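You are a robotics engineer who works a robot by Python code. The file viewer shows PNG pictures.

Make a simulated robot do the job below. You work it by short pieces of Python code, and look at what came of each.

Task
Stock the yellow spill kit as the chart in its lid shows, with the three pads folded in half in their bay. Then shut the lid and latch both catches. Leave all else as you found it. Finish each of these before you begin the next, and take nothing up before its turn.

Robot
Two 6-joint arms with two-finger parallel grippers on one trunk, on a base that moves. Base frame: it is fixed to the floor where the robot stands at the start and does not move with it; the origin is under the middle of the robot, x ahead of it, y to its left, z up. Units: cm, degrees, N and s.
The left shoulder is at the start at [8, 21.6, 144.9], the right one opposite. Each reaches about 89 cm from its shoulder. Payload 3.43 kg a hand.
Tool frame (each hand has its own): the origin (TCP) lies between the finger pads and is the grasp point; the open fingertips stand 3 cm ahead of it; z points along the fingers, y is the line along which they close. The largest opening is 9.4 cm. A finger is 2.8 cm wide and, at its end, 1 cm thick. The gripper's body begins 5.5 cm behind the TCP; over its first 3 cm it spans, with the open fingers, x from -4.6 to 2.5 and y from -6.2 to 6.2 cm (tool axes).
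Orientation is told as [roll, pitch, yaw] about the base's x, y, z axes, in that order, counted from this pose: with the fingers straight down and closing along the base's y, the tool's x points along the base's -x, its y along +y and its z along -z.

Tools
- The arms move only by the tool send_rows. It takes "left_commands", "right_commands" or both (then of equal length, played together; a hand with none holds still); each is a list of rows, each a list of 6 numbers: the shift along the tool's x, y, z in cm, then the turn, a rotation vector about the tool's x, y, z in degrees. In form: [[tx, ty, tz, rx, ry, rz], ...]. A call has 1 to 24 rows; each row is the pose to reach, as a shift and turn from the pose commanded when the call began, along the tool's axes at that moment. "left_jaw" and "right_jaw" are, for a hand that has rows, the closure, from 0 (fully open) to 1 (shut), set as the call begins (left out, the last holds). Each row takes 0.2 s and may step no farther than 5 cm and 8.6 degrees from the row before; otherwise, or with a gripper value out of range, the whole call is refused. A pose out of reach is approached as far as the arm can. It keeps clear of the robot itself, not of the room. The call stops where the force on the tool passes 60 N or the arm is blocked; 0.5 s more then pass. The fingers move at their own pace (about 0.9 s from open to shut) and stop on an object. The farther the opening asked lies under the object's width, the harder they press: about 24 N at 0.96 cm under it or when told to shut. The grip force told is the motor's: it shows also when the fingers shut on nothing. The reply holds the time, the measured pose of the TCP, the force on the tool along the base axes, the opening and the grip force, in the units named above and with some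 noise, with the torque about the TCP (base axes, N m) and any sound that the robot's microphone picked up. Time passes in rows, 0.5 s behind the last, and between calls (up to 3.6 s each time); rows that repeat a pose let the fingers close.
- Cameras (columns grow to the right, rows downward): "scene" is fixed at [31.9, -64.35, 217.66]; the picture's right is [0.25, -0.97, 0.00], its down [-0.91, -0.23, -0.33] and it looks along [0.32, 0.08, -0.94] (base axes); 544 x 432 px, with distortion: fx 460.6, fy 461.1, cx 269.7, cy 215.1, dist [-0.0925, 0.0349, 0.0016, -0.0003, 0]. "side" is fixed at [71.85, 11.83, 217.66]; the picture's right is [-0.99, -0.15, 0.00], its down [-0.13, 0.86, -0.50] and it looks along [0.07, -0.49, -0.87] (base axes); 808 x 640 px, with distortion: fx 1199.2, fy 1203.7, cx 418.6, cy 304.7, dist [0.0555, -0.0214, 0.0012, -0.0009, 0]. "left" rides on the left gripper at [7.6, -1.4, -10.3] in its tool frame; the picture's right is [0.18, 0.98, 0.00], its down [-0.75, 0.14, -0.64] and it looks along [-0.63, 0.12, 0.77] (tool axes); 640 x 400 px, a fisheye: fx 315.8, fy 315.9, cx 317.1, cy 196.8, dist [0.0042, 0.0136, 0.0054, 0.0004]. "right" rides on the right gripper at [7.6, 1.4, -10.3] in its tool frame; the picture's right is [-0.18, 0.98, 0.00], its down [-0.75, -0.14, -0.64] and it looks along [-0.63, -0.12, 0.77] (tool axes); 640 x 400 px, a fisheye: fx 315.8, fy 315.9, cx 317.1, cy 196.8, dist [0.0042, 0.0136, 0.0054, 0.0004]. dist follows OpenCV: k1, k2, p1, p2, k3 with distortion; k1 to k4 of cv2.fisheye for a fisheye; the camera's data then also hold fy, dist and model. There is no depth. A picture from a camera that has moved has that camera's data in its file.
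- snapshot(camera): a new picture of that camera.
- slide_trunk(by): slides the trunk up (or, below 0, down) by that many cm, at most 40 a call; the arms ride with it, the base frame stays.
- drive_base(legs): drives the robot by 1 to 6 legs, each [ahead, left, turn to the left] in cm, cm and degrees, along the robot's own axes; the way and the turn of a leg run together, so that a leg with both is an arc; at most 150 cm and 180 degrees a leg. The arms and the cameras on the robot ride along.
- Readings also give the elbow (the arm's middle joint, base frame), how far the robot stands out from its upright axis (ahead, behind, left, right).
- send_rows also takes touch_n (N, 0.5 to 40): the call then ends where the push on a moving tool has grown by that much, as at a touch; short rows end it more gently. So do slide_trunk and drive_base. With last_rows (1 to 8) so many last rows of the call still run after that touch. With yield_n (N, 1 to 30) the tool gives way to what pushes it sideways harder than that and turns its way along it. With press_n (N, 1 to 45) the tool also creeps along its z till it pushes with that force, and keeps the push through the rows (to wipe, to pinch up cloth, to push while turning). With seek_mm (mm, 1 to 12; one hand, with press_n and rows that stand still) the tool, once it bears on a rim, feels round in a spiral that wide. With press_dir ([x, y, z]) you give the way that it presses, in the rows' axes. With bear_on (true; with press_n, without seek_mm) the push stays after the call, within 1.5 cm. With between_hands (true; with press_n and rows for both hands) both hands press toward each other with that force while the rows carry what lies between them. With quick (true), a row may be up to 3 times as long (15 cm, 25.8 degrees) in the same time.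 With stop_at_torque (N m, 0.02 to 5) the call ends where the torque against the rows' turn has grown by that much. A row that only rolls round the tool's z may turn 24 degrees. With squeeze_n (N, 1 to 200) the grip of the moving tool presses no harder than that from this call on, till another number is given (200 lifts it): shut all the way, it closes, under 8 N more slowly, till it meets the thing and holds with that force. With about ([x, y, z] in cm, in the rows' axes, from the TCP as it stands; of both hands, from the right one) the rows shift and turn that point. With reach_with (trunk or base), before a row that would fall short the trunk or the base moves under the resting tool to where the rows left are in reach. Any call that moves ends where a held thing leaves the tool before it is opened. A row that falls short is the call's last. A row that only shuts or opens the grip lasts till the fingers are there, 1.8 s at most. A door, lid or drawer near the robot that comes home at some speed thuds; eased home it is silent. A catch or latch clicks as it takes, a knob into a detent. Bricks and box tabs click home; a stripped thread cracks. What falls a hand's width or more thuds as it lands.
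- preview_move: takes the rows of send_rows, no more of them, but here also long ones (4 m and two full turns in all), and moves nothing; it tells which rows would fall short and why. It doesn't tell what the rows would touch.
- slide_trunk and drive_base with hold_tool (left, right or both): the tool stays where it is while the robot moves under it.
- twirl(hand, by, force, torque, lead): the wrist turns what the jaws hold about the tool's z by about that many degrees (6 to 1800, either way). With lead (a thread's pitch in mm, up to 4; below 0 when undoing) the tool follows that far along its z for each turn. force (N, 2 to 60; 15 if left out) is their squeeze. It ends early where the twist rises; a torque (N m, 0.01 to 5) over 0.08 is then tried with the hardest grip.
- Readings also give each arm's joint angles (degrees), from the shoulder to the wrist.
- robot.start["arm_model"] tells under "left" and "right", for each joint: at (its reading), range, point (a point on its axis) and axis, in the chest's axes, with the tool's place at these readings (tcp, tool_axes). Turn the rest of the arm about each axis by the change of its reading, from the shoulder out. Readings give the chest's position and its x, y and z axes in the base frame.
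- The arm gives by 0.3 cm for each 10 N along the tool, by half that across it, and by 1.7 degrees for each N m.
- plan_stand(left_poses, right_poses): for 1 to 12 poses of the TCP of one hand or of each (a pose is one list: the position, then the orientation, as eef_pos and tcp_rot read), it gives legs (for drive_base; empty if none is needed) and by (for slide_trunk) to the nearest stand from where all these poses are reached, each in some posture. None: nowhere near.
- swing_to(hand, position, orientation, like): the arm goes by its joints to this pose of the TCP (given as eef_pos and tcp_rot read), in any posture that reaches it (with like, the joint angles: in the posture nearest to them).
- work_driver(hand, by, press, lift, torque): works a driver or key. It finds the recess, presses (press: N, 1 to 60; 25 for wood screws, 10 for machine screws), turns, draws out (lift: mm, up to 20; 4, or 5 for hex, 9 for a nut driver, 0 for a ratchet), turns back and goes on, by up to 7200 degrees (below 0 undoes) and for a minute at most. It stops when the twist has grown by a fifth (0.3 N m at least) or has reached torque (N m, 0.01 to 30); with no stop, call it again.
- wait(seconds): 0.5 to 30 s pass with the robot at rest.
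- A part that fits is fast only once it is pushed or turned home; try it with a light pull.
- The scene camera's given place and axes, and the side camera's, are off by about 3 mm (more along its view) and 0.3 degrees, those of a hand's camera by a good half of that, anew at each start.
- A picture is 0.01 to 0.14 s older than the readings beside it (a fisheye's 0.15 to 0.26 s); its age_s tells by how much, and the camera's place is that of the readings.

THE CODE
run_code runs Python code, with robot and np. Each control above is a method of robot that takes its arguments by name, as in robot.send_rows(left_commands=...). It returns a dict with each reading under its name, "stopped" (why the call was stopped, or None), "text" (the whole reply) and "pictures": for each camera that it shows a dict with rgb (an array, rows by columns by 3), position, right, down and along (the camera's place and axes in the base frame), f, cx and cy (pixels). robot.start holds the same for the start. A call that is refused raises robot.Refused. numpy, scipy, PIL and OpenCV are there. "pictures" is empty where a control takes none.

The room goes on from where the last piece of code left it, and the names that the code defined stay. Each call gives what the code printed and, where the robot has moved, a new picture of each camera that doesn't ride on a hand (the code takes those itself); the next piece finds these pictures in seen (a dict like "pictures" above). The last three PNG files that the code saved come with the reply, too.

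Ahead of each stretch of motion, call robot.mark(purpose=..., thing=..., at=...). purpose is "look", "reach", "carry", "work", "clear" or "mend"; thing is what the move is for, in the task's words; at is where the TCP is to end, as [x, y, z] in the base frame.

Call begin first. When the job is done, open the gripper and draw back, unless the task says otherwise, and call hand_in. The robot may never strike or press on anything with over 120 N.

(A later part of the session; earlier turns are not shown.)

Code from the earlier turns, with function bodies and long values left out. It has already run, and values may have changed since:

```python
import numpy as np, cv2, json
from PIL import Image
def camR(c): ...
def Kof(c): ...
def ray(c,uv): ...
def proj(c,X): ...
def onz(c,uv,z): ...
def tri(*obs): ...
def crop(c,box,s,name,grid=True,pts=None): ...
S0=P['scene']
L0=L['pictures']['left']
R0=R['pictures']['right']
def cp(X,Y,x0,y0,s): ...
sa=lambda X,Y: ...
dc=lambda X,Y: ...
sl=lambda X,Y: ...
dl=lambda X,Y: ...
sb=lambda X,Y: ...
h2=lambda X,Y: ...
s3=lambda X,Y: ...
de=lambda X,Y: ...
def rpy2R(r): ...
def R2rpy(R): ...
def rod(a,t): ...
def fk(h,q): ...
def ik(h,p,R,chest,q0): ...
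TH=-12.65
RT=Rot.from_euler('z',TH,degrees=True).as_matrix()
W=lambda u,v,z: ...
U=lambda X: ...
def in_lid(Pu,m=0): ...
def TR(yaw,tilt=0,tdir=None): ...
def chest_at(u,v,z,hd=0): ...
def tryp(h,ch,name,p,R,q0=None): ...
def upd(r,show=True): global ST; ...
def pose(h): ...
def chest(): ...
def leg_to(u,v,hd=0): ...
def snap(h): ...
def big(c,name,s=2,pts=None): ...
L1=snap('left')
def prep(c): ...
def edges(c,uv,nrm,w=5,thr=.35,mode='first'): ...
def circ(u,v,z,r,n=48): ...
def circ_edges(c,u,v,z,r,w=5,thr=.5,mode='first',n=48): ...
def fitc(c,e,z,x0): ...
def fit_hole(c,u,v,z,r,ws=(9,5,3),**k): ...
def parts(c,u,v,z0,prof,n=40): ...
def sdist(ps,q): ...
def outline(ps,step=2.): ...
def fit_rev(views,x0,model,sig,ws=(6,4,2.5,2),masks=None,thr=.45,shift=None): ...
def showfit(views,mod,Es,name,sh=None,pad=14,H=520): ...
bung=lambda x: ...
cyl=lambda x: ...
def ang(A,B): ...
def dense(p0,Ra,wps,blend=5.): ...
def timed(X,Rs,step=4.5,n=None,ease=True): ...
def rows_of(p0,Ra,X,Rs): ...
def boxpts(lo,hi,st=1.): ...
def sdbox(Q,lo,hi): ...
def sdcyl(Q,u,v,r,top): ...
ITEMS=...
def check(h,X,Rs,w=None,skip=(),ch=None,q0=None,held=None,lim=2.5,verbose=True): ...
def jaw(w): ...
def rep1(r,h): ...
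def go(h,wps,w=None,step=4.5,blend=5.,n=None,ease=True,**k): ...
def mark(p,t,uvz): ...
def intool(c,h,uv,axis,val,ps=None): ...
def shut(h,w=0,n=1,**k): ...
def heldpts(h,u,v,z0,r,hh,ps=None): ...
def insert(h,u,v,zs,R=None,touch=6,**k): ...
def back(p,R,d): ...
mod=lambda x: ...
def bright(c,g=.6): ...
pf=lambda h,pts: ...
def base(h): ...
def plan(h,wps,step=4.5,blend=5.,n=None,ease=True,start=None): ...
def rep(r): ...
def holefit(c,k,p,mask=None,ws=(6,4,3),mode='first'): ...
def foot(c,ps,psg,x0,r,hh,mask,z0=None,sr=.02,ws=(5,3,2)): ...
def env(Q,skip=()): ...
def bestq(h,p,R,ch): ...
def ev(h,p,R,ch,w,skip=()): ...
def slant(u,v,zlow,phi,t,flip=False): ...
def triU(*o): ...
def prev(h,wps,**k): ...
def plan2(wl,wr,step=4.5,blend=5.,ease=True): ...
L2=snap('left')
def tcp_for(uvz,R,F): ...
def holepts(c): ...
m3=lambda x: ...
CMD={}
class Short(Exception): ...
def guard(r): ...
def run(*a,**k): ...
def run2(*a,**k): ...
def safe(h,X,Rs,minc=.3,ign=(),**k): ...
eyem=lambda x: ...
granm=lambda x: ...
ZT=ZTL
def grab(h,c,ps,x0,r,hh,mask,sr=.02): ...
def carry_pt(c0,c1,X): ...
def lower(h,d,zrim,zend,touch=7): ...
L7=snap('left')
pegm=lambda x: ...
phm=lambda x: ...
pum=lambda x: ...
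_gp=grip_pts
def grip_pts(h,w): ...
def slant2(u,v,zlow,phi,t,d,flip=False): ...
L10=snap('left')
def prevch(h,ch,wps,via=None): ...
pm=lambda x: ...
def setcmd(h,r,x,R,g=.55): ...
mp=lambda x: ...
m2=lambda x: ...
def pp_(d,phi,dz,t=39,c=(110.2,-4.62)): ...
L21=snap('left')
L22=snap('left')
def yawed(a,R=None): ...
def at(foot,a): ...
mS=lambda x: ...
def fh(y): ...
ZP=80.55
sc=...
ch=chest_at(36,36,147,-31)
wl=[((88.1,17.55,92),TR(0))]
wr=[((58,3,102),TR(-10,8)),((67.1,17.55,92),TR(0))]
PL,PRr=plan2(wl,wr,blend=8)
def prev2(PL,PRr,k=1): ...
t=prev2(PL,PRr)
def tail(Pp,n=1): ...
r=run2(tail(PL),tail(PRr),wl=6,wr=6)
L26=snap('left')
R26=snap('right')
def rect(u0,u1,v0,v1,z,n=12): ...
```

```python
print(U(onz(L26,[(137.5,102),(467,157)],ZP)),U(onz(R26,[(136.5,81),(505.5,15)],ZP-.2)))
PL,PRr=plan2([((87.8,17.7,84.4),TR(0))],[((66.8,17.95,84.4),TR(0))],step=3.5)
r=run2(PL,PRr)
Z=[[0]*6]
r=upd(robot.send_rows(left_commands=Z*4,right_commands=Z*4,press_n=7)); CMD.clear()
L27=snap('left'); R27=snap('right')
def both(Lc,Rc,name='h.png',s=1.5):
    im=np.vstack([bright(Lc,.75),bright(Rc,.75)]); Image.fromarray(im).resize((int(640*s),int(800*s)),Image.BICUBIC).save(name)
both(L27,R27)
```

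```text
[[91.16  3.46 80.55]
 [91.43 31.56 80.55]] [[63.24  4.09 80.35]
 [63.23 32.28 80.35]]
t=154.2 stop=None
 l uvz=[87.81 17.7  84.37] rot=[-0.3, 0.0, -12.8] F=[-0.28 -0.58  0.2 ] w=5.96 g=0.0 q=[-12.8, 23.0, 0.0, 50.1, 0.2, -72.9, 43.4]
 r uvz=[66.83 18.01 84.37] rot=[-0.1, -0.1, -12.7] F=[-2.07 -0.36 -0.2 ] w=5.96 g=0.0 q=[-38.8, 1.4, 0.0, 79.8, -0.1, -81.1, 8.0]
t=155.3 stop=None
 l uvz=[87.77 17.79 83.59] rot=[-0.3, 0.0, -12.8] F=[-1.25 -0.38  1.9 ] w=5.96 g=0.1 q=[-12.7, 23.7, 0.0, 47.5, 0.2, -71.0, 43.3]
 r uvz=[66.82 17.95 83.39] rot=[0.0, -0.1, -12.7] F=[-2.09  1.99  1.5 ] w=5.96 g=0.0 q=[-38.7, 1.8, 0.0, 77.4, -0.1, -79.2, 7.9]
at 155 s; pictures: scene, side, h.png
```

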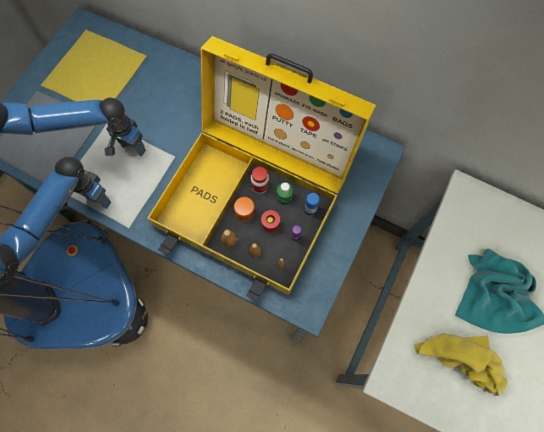

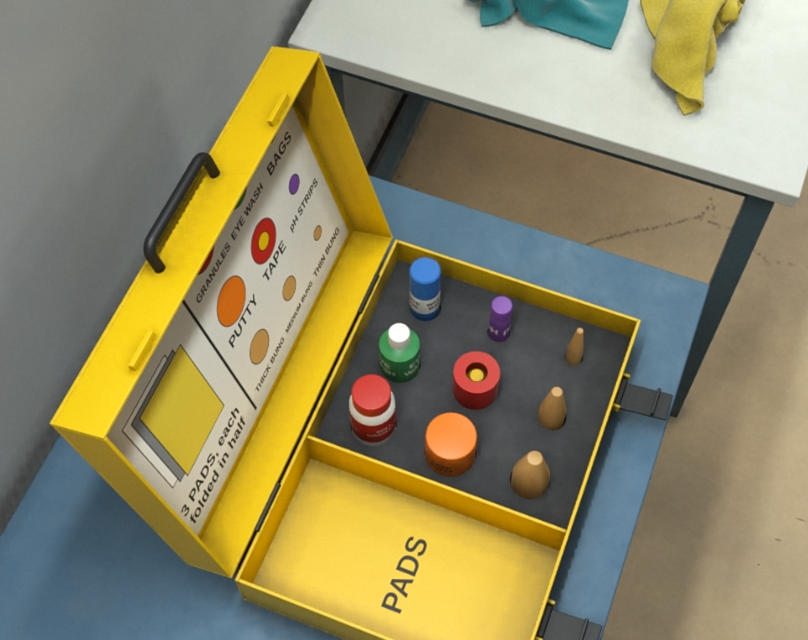

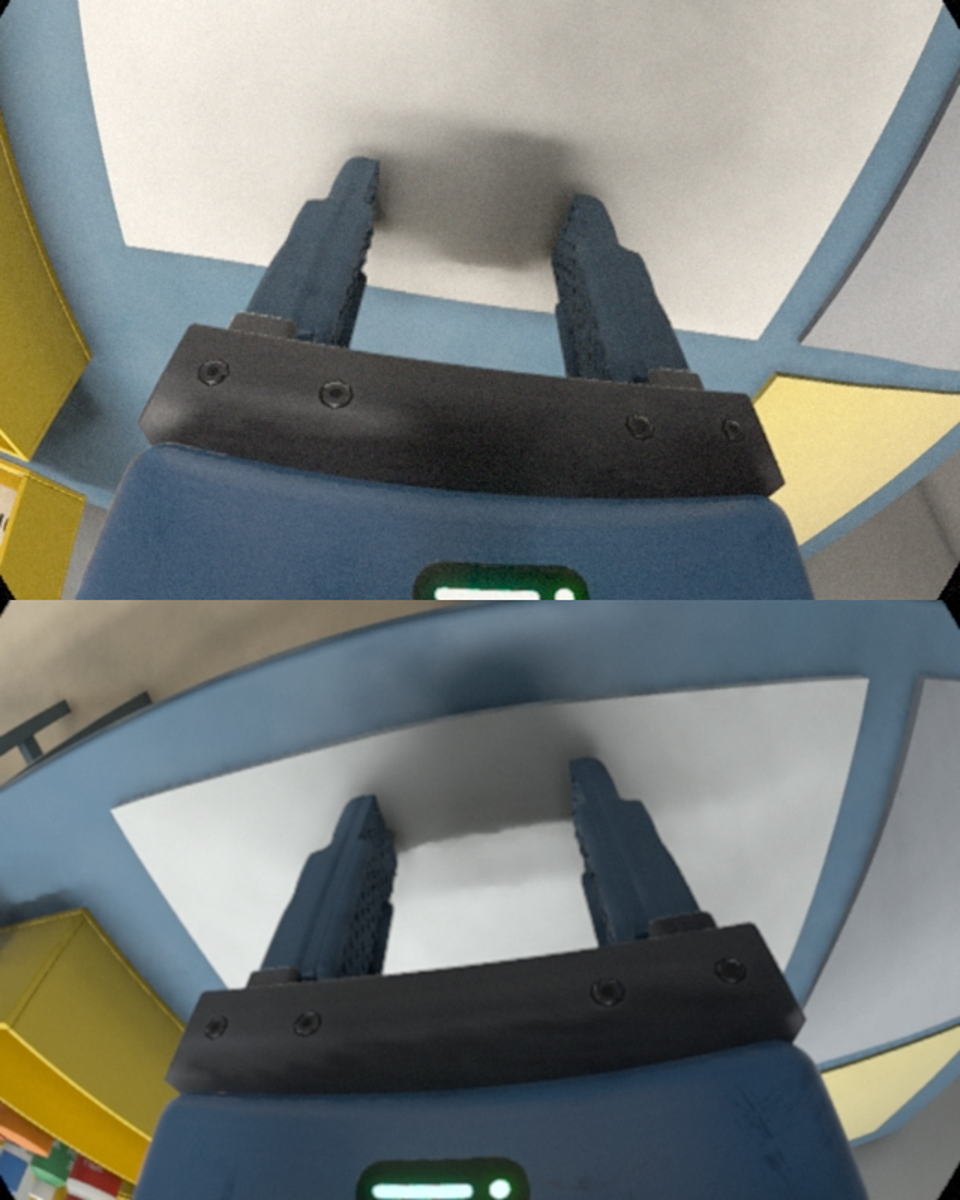

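```python
r=upd(robot.send_rows(left_commands=Z*3,right_commands=Z*3,press_n=7))
r=upd(robot.send_rows(left_commands=Z*6,right_commands=Z*6,left_jaw=1,right_jaw=1,press_n=7)); CMD.clear()
L28=snap('left'); R28=snap('right'); both(L28,R28)
```

```text
t=156.2 stop=None
 l uvz=[87.78 17.74 83.39] rot=[-0.3, 0.0, -12.8] F=[0.07 1.04 5.7 ] w=5.96 g=0.0 q=[-12.7, 24.2, 0.0, 46.2, 0.2, -70.2, 43.4]
 r uvz=[66.82 17.96 83.32] rot=[-0.1, -0.2, -12.7] F=[-2.24  0.83  4.7 ] w=5.96 g=0.0 q=[-38.7, 2.0, 0.0, 77.1, -0.1, -78.9, 7.9]
t=159.2 stop=None
 l uvz=[87.7  17.67 83.38] rot=[0.2, -0.2, -12.7] F=[-1.18  0.25  5.5 ] w=0.7 g=21.0 q=[-13.0, 24.6, 0.0, 45.3, -0.2, -70.1, 43.9]
 r uvz=[66.86 17.97 83.28] rot=[-0.2, -0.1, -12.7] F=[-0.21  0.47  7.7 ] w=0.54 g=15.3 q=[-38.7, 2.2, 0.0, 76.7, -0.2, -78.9, 7.9]
at 159 s; pictures: scene, side, h.png
```

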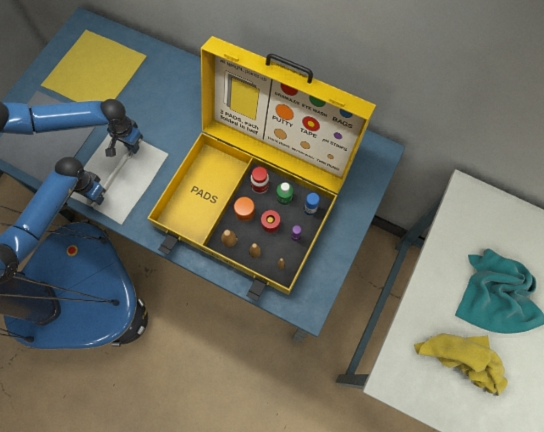

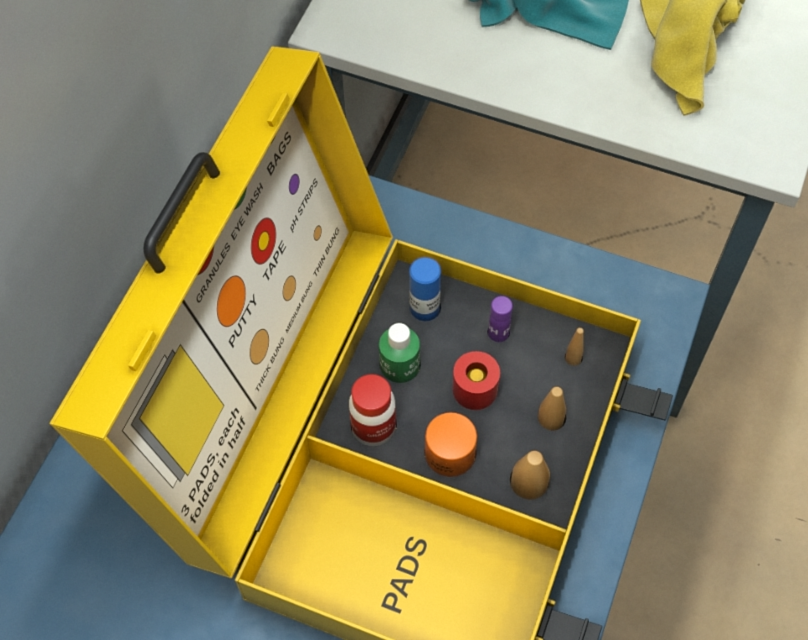

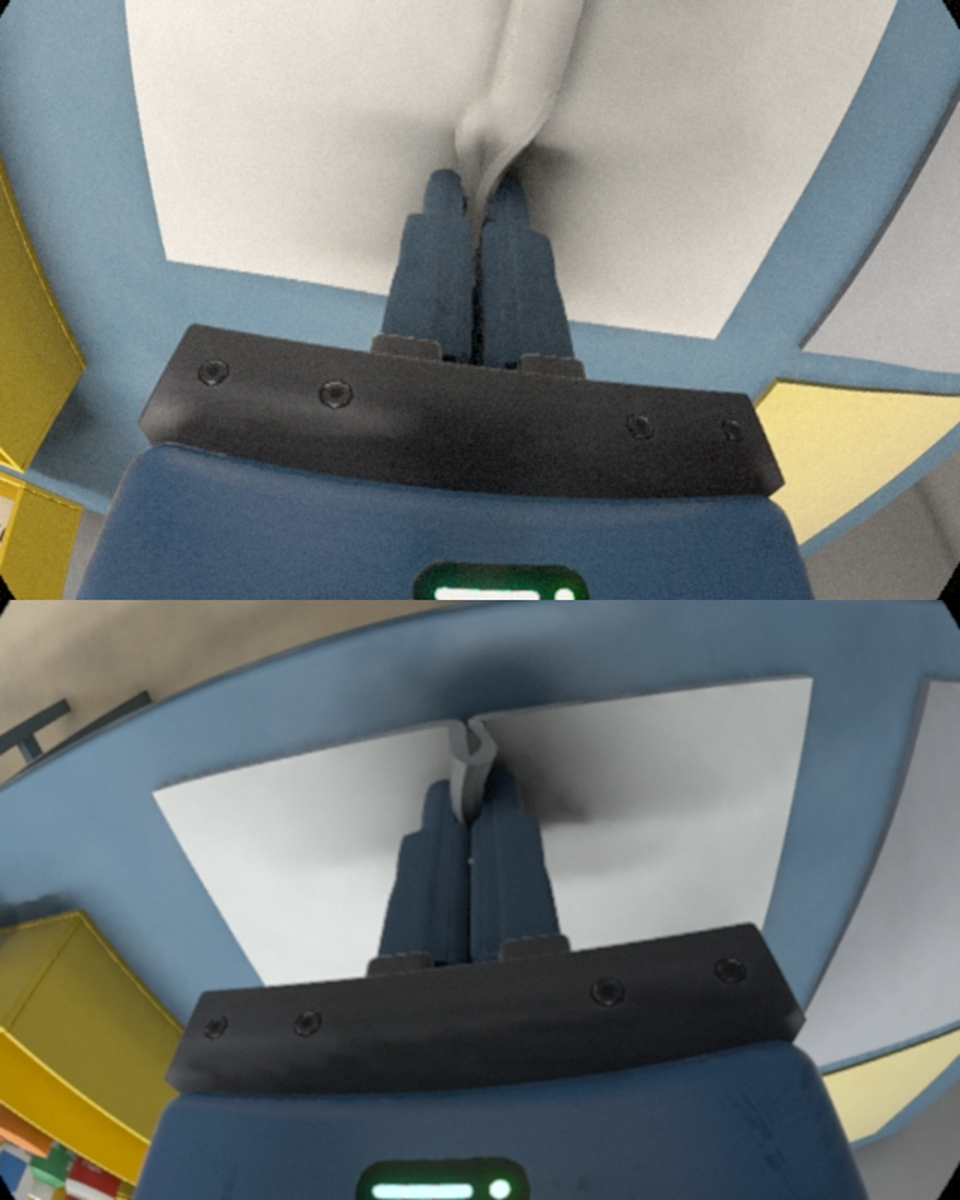

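```python
c15=lambda X,Y:np.array([X/1.5-.5+.33,Y/1.5-.5+.33])
print(U(onz(L28,[c15(167,260),c15(718,338)],ZP)),U(onz(R28,[c15(153,193),c15(812,80)],ZP-.2)))
mark('work','white pad',(87.7,16,103))
PL,PRr=plan2([((87.75,17.7,103),TR(0))],[((66.85,17.95,103),TR(0))],step=2.8); safe('left',*PL); safe('right',*PRr)
r=run2(tail(PL),tail(PRr))
L29=snap('left'); R29=snap('right'); both(L29,R29)
```

```text
[[91.23  6.09 80.55]
 [91.33 29.04 80.55]] [[63.25  6.92 80.35]
 [63.3  29.51 80.35]]
check left n=9 ikerr 0.00 qend [ -13.   20.   89.    0. -109.   44.] maxdq 7.0 {'fing-table': (1.3, 0)}
check right n=9 ikerr 0.00 qend [ -39.    2.  112.    0. -115.    8.] maxdq 5.0 {'fing-table': (1.2, 0)}
t=161.6 stop=None
 l uvz=[ 87.85  17.82 102.73] rot=[-0.1, 0.0, -12.6] F=[-1.68  0.65  0.5 ] w=0.7 g=22.0 q=[-12.7, 19.5, 0.0, 89.0, 0.1, -108.6, 43.6]
 r uvz=[ 66.87  17.91 102.62] rot=[-0.2, 0.2, -12.6] F=[-2.06  0.97 -0.9 ] w=0.54 g=15.5 q=[-38.7, 2.1, 0.0, 112.1, -0.2, -114.4, 7.8]
at 162 s; pictures: scene, side, h.png
```

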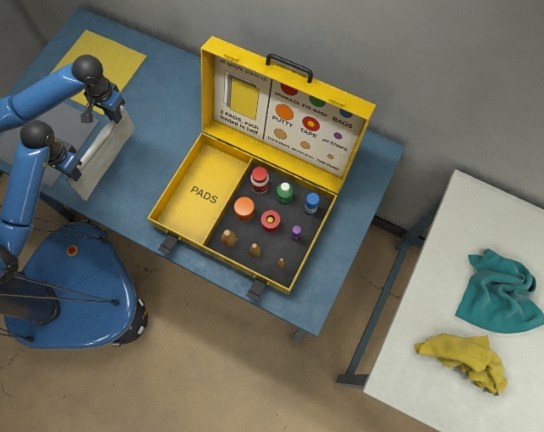

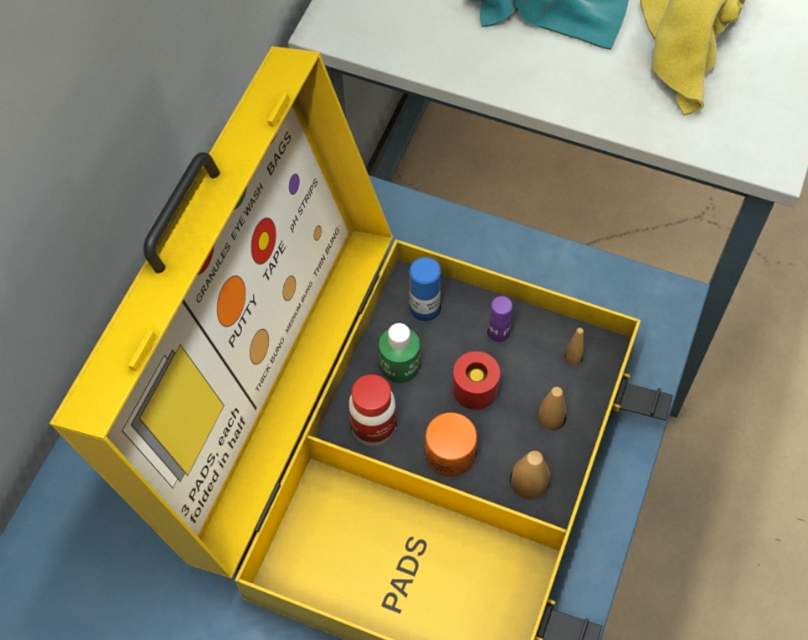

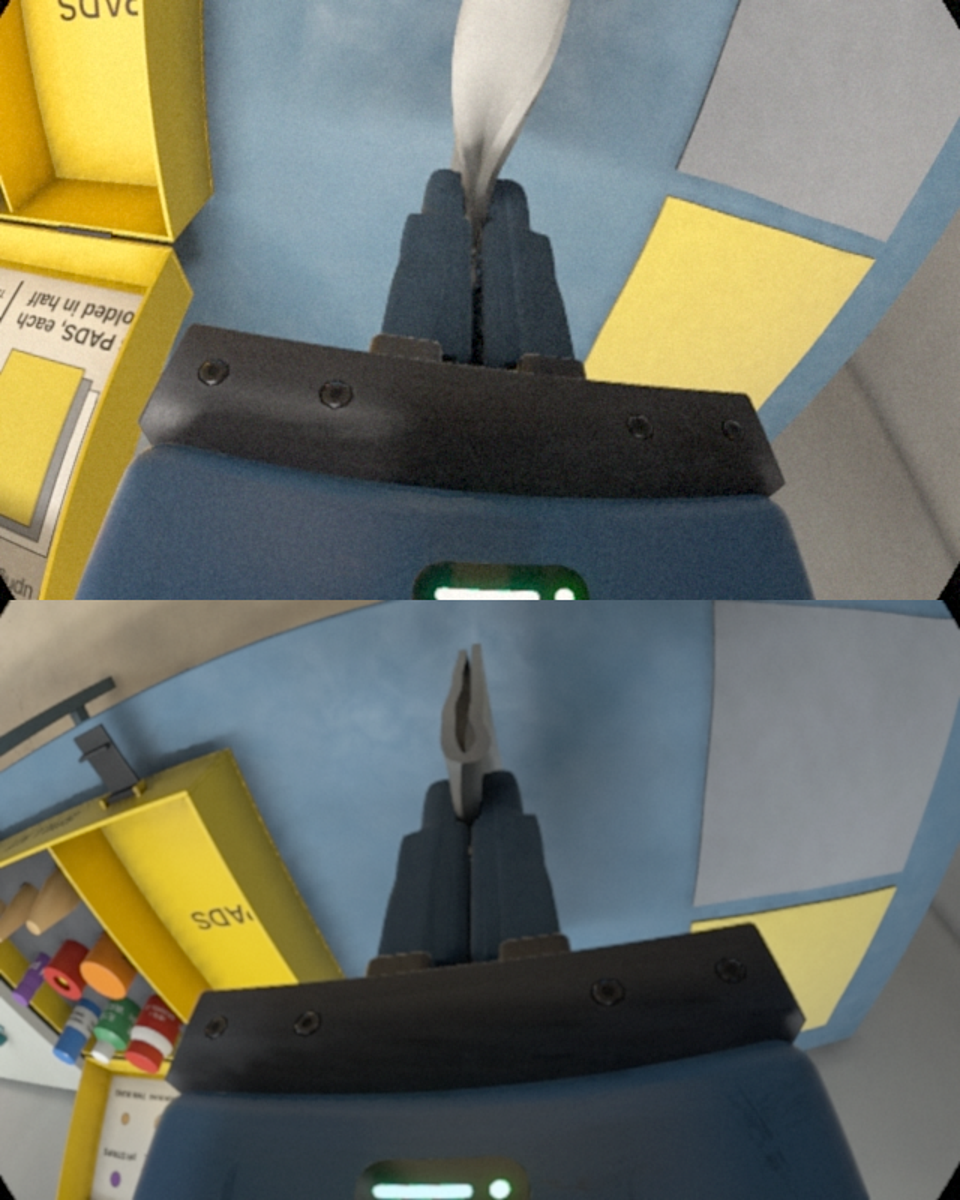

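```python
mark('carry','white pad',(94.3,-8,84.5))
r=upd(robot.drive_base(legs=[leg_to(42.4,12,-31)])); CMD.clear(); print(U(r['chest position']),r['robot x, y, heading'])
L30=snap('left'); R30=snap('right')
bay=np.vstack([rect(68.1,100,-21,-2.8,80.85),rect(67.7,100.3,-21.1,-2.42,87.45)])
big(L30,'l.png',pts=proj(L30,bay)); big(R30,'r.png',pts=proj(R30,bay))
```

```text
t=165.1 stop=None
 l uvz=[ 94.56  -6.33 102.68] rot=[0.0, 0.0, -12.4] F=[-1.02 -0.02  0.8 ] w=0.7 g=21.2 q=[-12.7, 19.5, 0.0, 89.0, 0.1, -108.5, 43.6]
 r uvz=[ 73.59  -6.32 102.57] rot=[0.1, 0.3, -12.4] F=[-1.56 -2.19  0.4 ] w=0.54 g=15.2 q=[-38.5, 2.1, 0.0, 112.0, 0.1, -114.4, 7.7]
[ 42.63  11.39 149.55] [44.36, 1.83, -43.5]
at 166 s; pictures: scene, side, l.png, r.png
```

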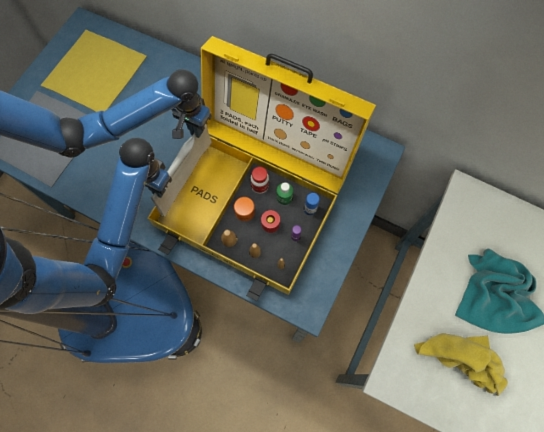

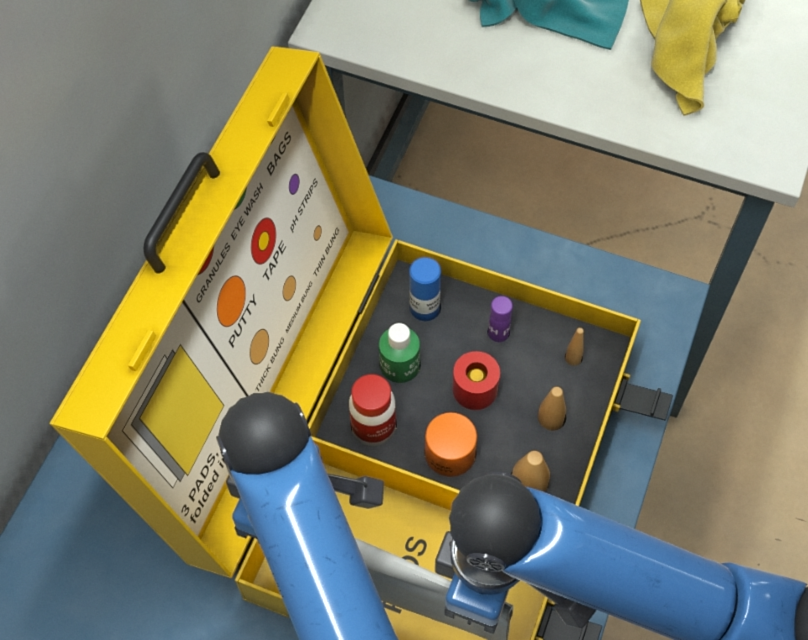

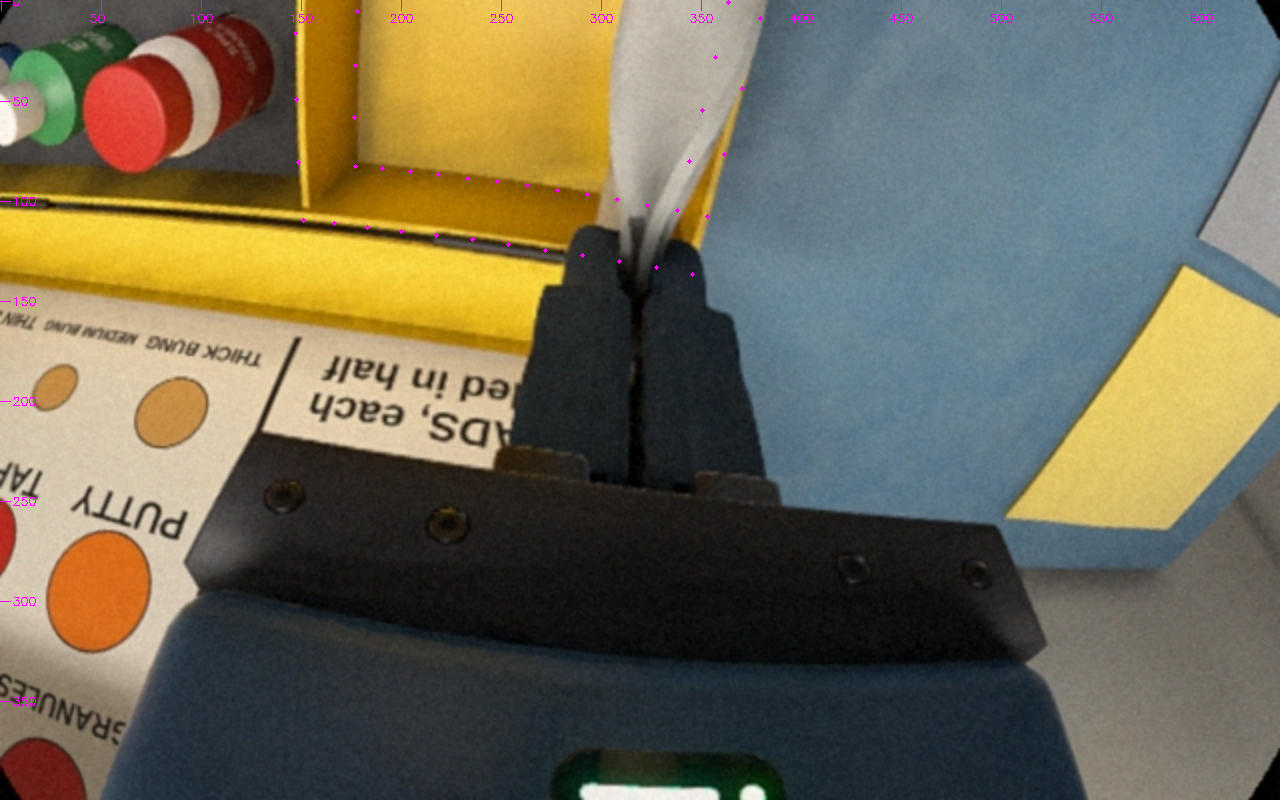

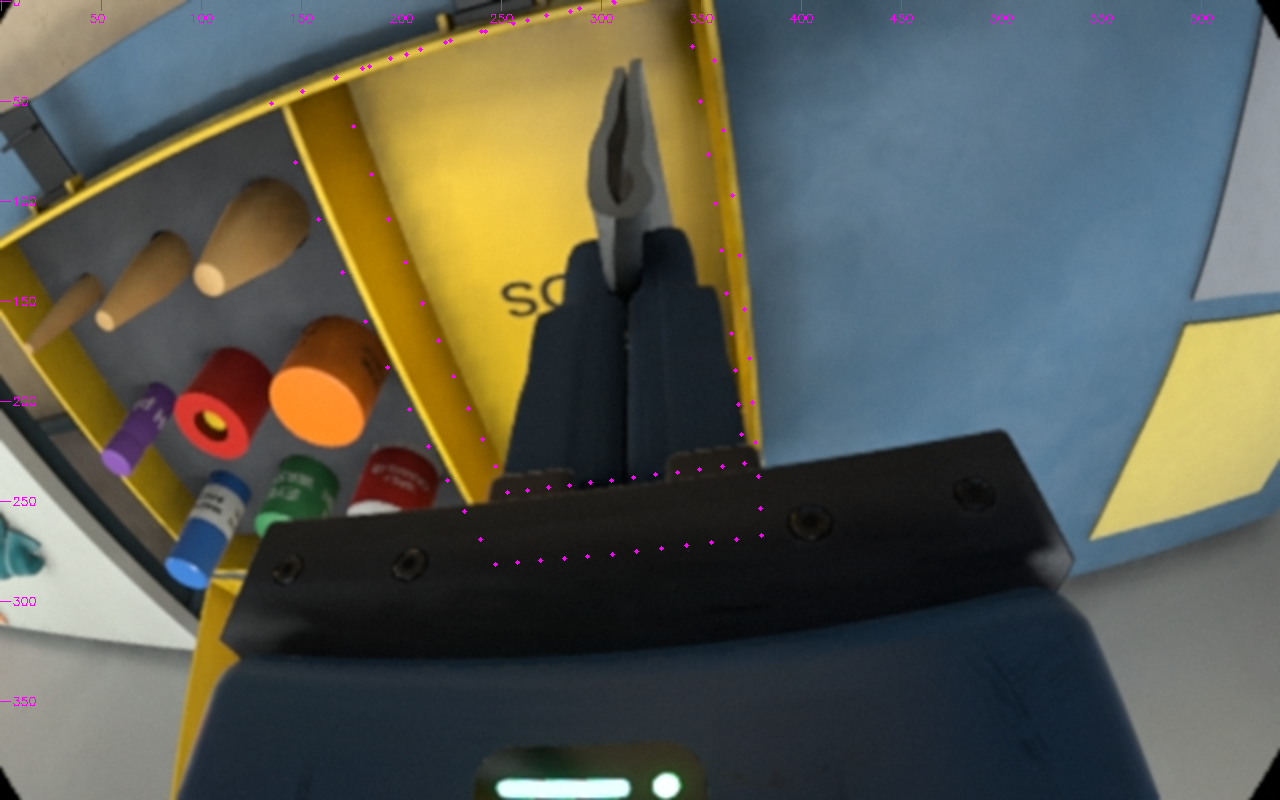

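```python
def grip_pts(h,w):
    G=_gp(h,w); o=w/2; F=np.vstack([boxpts((-1.4,o,1),(1.4,o+1.1,3),.4),boxpts((-1.4,o-.2,-5.5),(1.4,o+1.9,1),.45)]); G['fing']=np.vstack([F,F*[1,-1,1]]); return G
def tipw(u,v,z,t): R=TR(0,t,-90); return (tuple(np.array([u,v,z])-3*U(R[:,2])),R)
def lay(u,dz,v0=-19.0): return [tipw(u,v0+2.6,90.3+dz,4),tipw(u,v0+7,86+dz,13),tipw(u,v0+10.4,82.3+dz,20)]
UL,UR=94.35,73.4
PL,PRr=plan2([tipw(UL,-17.5,97.5,0),tipw(UL,-19,93,0)],[tipw(UR,-17.5,97.5,0),tipw(UR,-19,93,0)],step=2.3,blend=4)
ql=safe('left',*PL); qr=safe('right',*PRr); t=prev2(PL,PRr); print(t)
XL=plan('left',lay(UL,0),start=(PL[0][-1],PL[1][-1]),n=12); XR=plan('right',lay(UR,0),start=(PRr[0][-1],PRr[1][-1]),n=12)
safe('left',*XL,w=2.2,q0=ql[-1],ign=[('fing','table')]); safe('right',*XR,w=2.2,q0=qr[-1],ign=[('fing','table')])
cat=lambda A,B:(np.r_[A[0],B[0]],np.r_[A[1],B[1]])
t2=prev2(cat(PL,XL),cat(PRr,XR)); print(t2); assert t.startswith('every') and t2.startswith('every')
r=run2(tail(PL),tail(PRr))
L31=snap('left'); R31=snap('right'); both(L31,R31)
```

```text
check left n=9 ikerr 0.00 qend [-22.  37.  48.   0. -85.  53.] maxdq 7.0 {}
check right n=9 ikerr 0.00 qend [ -18.    0.  102.   -0. -102.  -13.] maxdq 3.0 {}
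every row is in reach
check left n=12 ikerr 0.00 qend [ -7.  15.  61.  17. -65.  32.] maxdq 3.0 {'body-lid': (2.0, 11), 'fing-table': (1.0, 11), 'fing-kit': (0.4, 11), 'body-kit': (1.6, 11)}
check right n=12 ikerr 0.00 qend [-48.   3.  76. -19. -86.  19.] maxdq 4.0 {'fing-table': (1.0, 11), 'fing-kit': (0.4, 11), 'body-kit': (1.6, 11)}
every row is in reach
t=169.5 stop=None
 l uvz=[ 94.33 -18.84  96.01] rot=[-0.1, 0.0, -12.4] F=[-1.65  0.04  0.2 ] w=0.7 g=21.4 q=[-22.2, 37.1, 0.0, 48.0, 0.1, -85.1, 53.2]
 r uvz=[ 73.36 -18.78  96.07] rot=[-0.1, 0.1, -12.9] F=[ 0.67  0.66 -1.4 ] w=0.54 g=15.1 q=[-18.3, 0.4, 0.0, 102.1, -0.1, -102.5, -12.2]
at 170 s; pictures: scene, side, h.png
```

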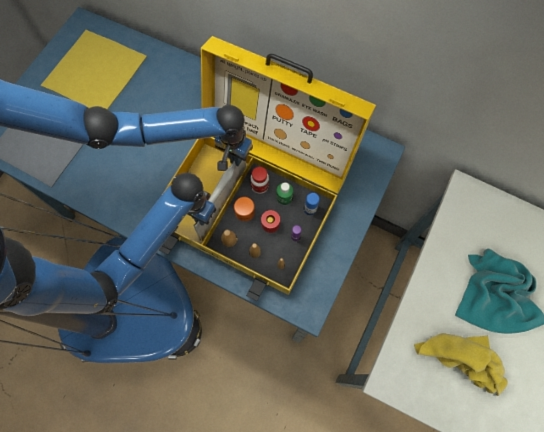

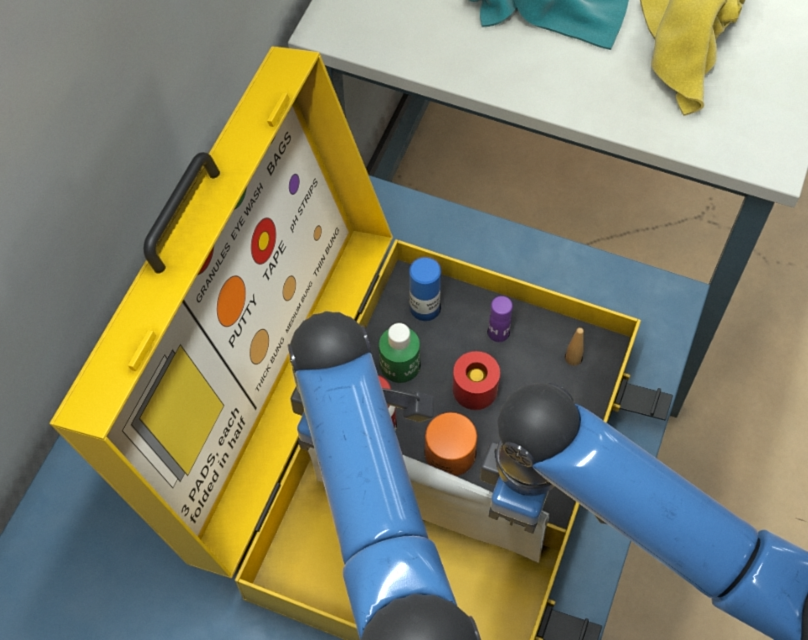

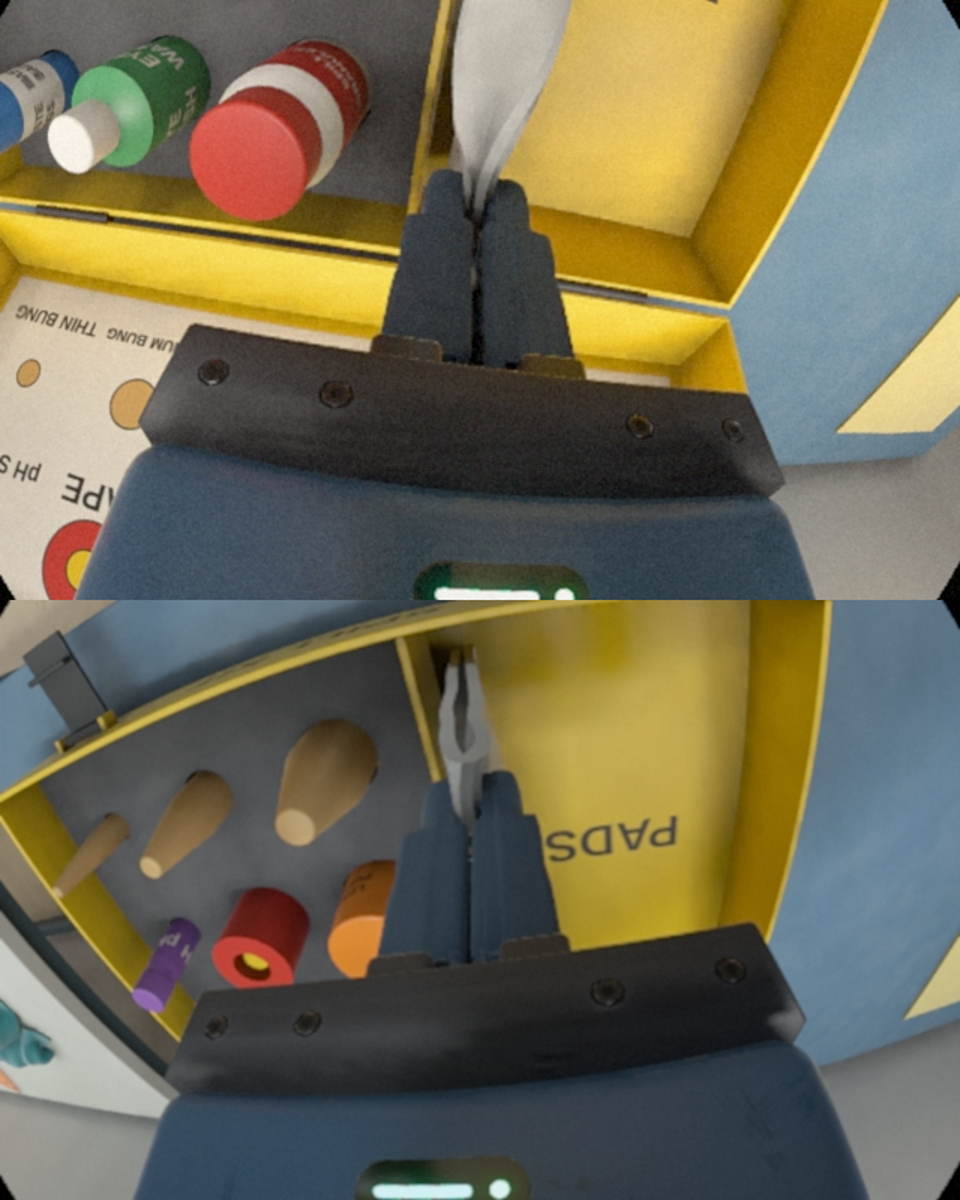

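```python
def lay(u,dz,v0=-19.0): return [tipw(u,v0+.7,91.7+dz,1),tipw(u,v0+3.6,89.3+dz,6),tipw(u,v0+7.4,85.8+dz,14),tipw(u,v0+10.4,82.3+dz,20)]
XL=plan('left',lay(UL,0),n=13); XR=plan('right',lay(UR,0),n=13)
r=run2(tail(XL),tail(XR))
L32=snap('left'); R32=snap('right'); both(L32,R32)
```

```text
t=173.7 stop=None
 l uvz=[94.35 -7.53 85.14] rot=[-20.1, -0.2, -12.9] F=[-0.4 -0.5  1.5] w=0.7 g=21.5 q=[-7.4, 15.1, 0.0, 61.2, 17.4, -64.5, 31.9]
 r uvz=[73.38 -7.47 85.13] rot=[-20.2, -0.1, -12.5] F=[-0.44  1.03  1.7 ] w=0.53 g=15.2 q=[-47.7, 3.4, 0.0, 76.5, -19.4, -86.1, 19.3]
at 174 s; pictures: scene, side, h.png
```

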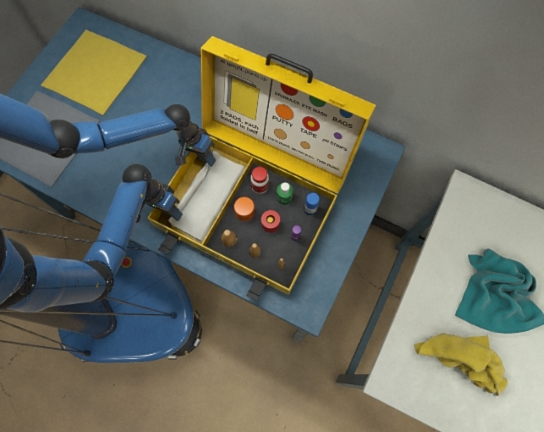

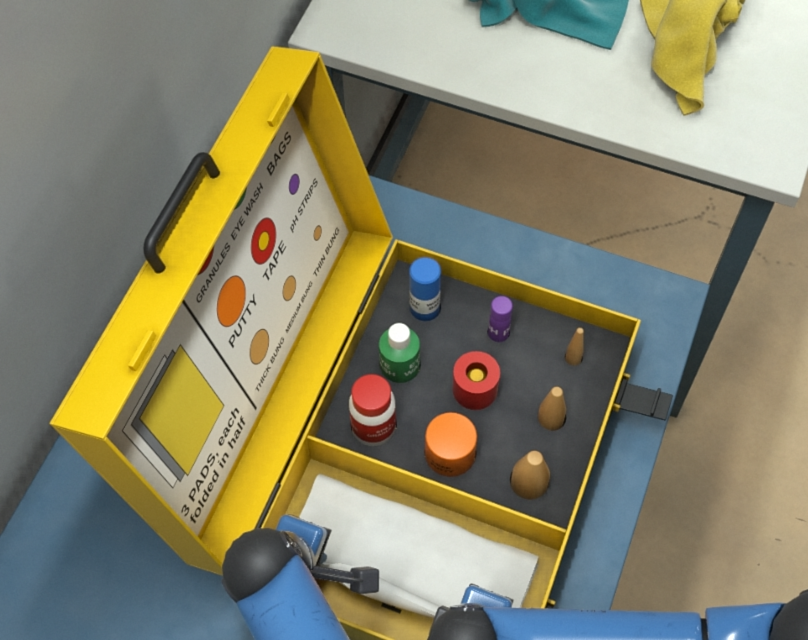

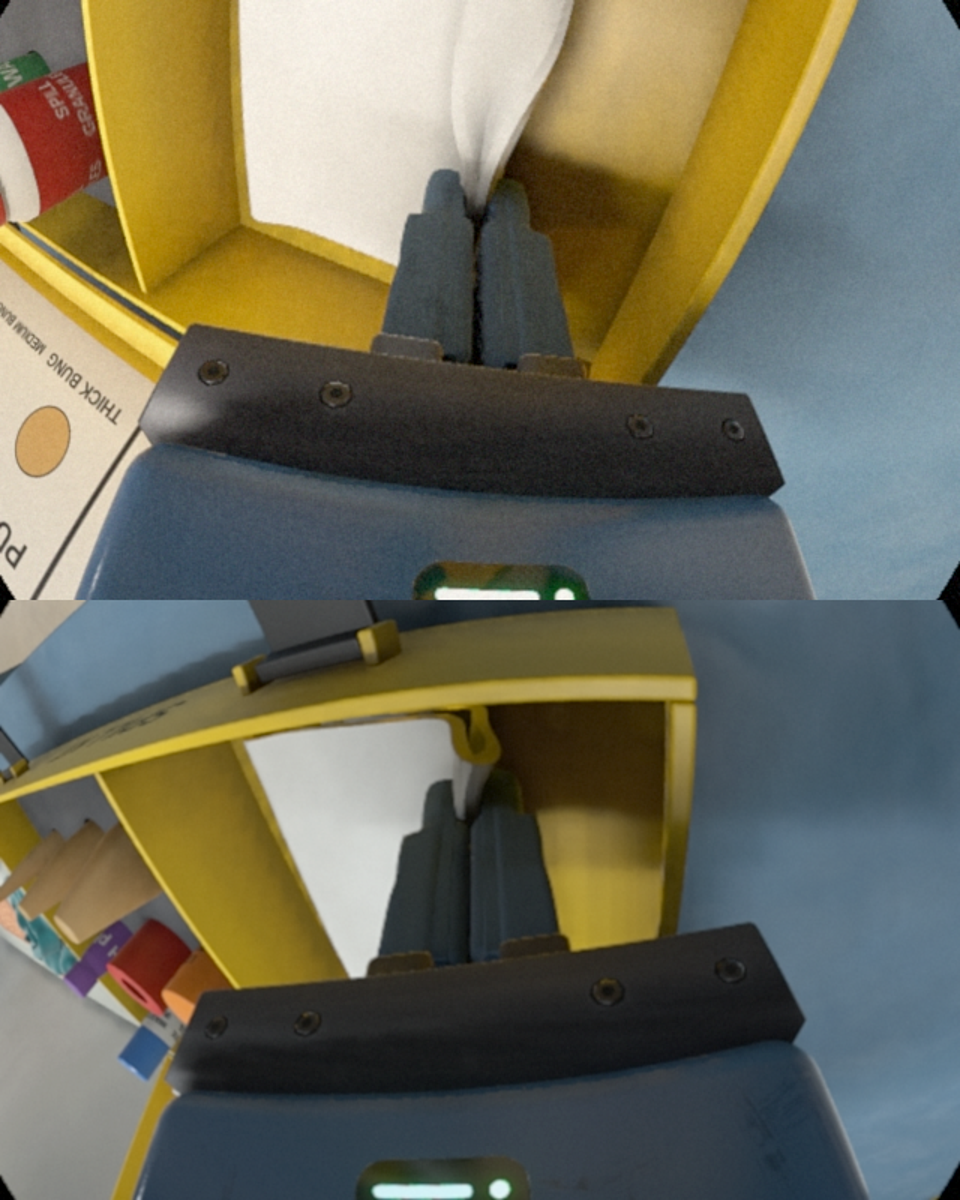

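```python
def inchest(x,y,z,phi,ch=None):
    c,Rc=ch or chest(); hd=np.degrees(np.arctan2(Rc[1,0],Rc[0,0]))-TH; p=U(c); a=np.radians(hd)
    return ((p[0]+x*np.cos(a)-y*np.sin(a),p[1]+x*np.sin(a)+y*np.cos(a),z),TR(phi+hd))
def release_and_stage(dz,xs=46.6,zs=100):
    wl=[tipw(UL,-7,87.5+dz,16),tipw(UL-.5,-6,92.5+dz,6),inchest(xs,10.5,zs,90)]; wr=[tipw(UR,-7,87.5+dz,16),tipw(UR,-7,92.5+dz,6),inchest(xs,-10.5,zs,90)]
    A=plan('left',wl[:2],n=5,ease=False); B=plan('right',wr[:2],n=5,ease=False)
    A=cat(A,plan('left',wl[2:],start=(A[0][-1],A[1][-1]),n=10)); B=cat(B,plan('right',wr[2:],start=(B[0][-1],B[1][-1]),n=10))
    safe('left',*A,w=2.2); safe('right',*B,w=2.2); t=prev2(A,B); print(t,np.linalg.norm(A[0]-B[0],axis=1).min()); assert t.startswith('every')
    return A,B
A,B=release_and_stage(0)
mark('clear','white pad',U(A[0][-1]))
r=upd(robot.send_rows(left_commands=Z,right_commands=Z,left_jaw=jaw(2.2),right_jaw=jaw(2.2)),False)
r=run2(A,B)
L33=snap('left'); R33=snap('right'); both(L33,R33)
```

```text
check left n=15 ikerr 0.00 qend [ -16.    8.  100.   -0. -108.  106.] maxdq 8.0 {'fing-kit': (0.6, 0)}
check right n=15 ikerr 0.00 qend [ -16.    8.  100.    0. -108.  -74.] maxdq 10.0 {'fing-kit': (0.6, 0)}
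every row is in reach 18.280247688844366
t=177.8 stop=None
 l uvz=[ 88.02  -3.18 100.08] rot=[0.0, 0.1, 46.9] F=[-0.27 -0.16  0.4 ] w=2.21 g=0.1 q=[-15.9, 8.1, 0.0, 100.0, 0.1, -108.1, 106.2]
 r uvz=[ 77.25 -21.3   99.97] rot=[0.1, 0.1, 46.7] F=[ 0.99 -0.29 -0.2 ] w=2.23 g=0.1 q=[-15.9, 8.2, 0.0, 99.8, -0.1, -108.1, -74.1]
at 178 s; pictures: scene, side, h.png
```

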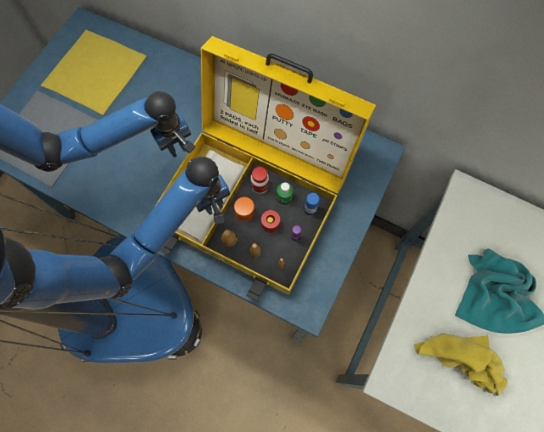

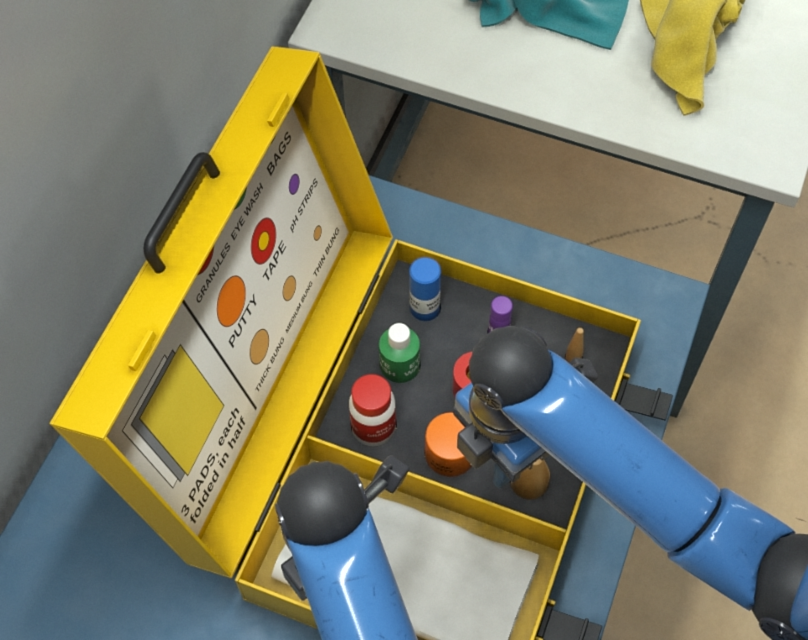

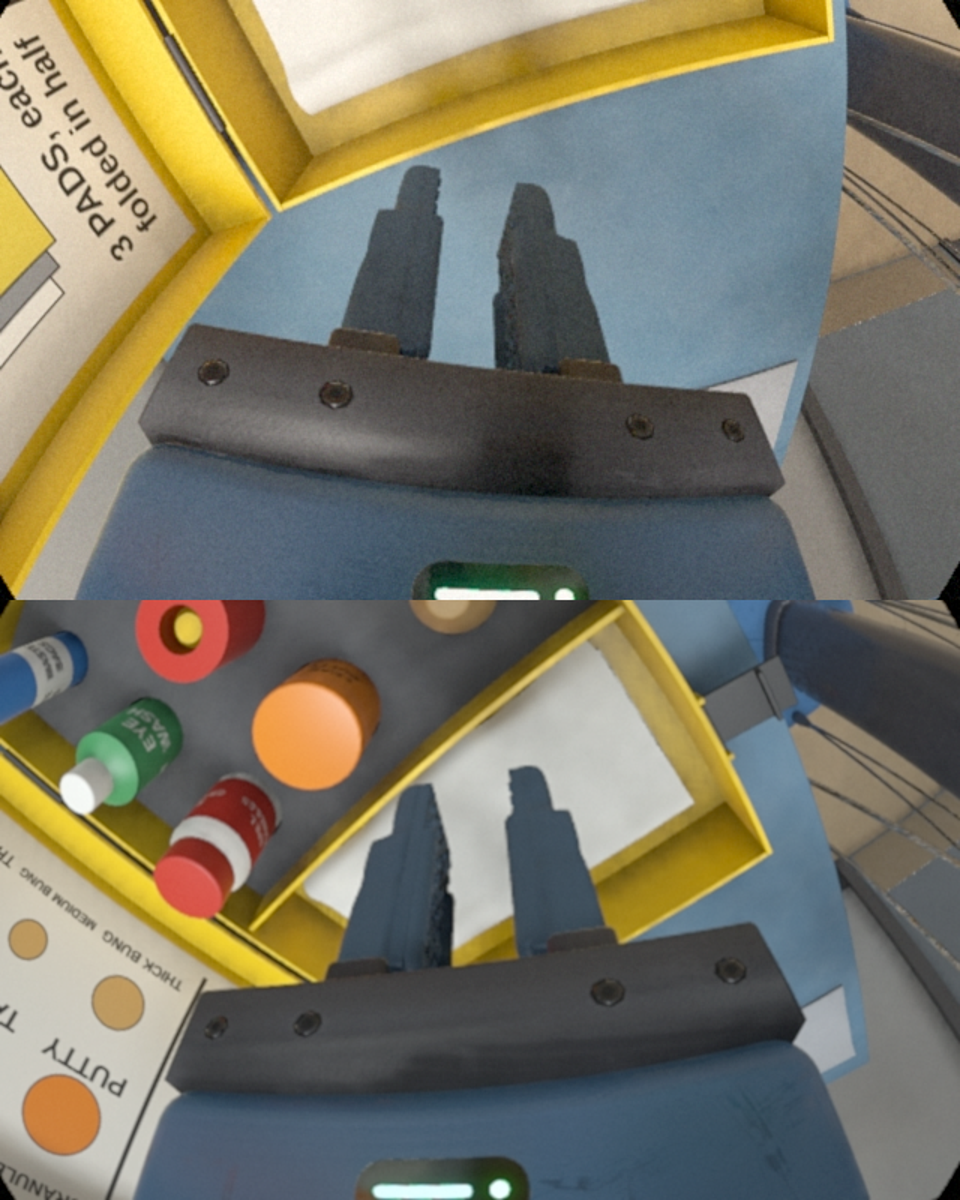

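```python
mark('reach','grey pad',(77.4,59,83.4))
r=upd(robot.drive_base(legs=[leg_to(31,48.5,0)])); CMD.clear(); print(U(r['chest position']),r['robot x, y, heading']); assert not r['stopped']
PL,PRr=plan2([((77.4,59,91),TR(90))],[((77.4,38,91),TR(90))],step=3.5); safe('left',*PL); safe('right',*PRr)
r=run2(tail(PL),tail(PRr),wl=6,wr=6)
L34=snap('left'); R34=snap('right')
g=rect(63.4,91.4,34.5,62.5,ZP); big(L34,'l.png',pts=proj(L34,g)); big(R34,'r.png',pts=proj(R34,g))
```

```text
t=181.1 stop=None
 l uvz=[ 77.51  58.79 100.04] rot=[0.0, 0.1, 77.3] F=[ 0.33 -1.46  1.3 ] w=2.21 g=0.1 q=[-15.9, 8.2, 0.0, 100.0, 0.2, -108.1, 106.0]
 r uvz=[77.4  37.71 99.92] rot=[0.2, -0.2, 77.1] F=[ 0.11 -1.41 -2.3 ] w=2.23 g=0.1 q=[-15.8, 8.2, 0.0, 99.8, 0.1, -108.1, -74.1]
[ 30.89  48.34 149.55] [40.79, 40.8, -13.0]
check left n=4 ikerr 0.00 qend [-16.   7.  85.   0. -92. 106.] maxdq 5.0 {}
check right n=4 ikerr 0.00 qend [-16.   7.  85.  -0. -92. -74.] maxdq 5.0 {}
t=182.2 stop=None
 l uvz=[77.29 59.23 90.99] rot=[0.1, 0.1, 77.3] F=[ 0.19 -0.37  0.  ] w=6.0 g=0.0 q=[-15.6, 7.1, 0.0, 85.0, 0.1, -92.2, 105.7]
 r uvz=[77.27 38.11 91.04] rot=[0.0, 0.1, 77.5] F=[ 0.5 -0.4  0.8] w=6.03 g=0.0 q=[-16.3, 7.3, 0.0, 84.8, -0.1, -92.1, -74.1]
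at 182 s; pictures: scene, side, l.png, r.png
```

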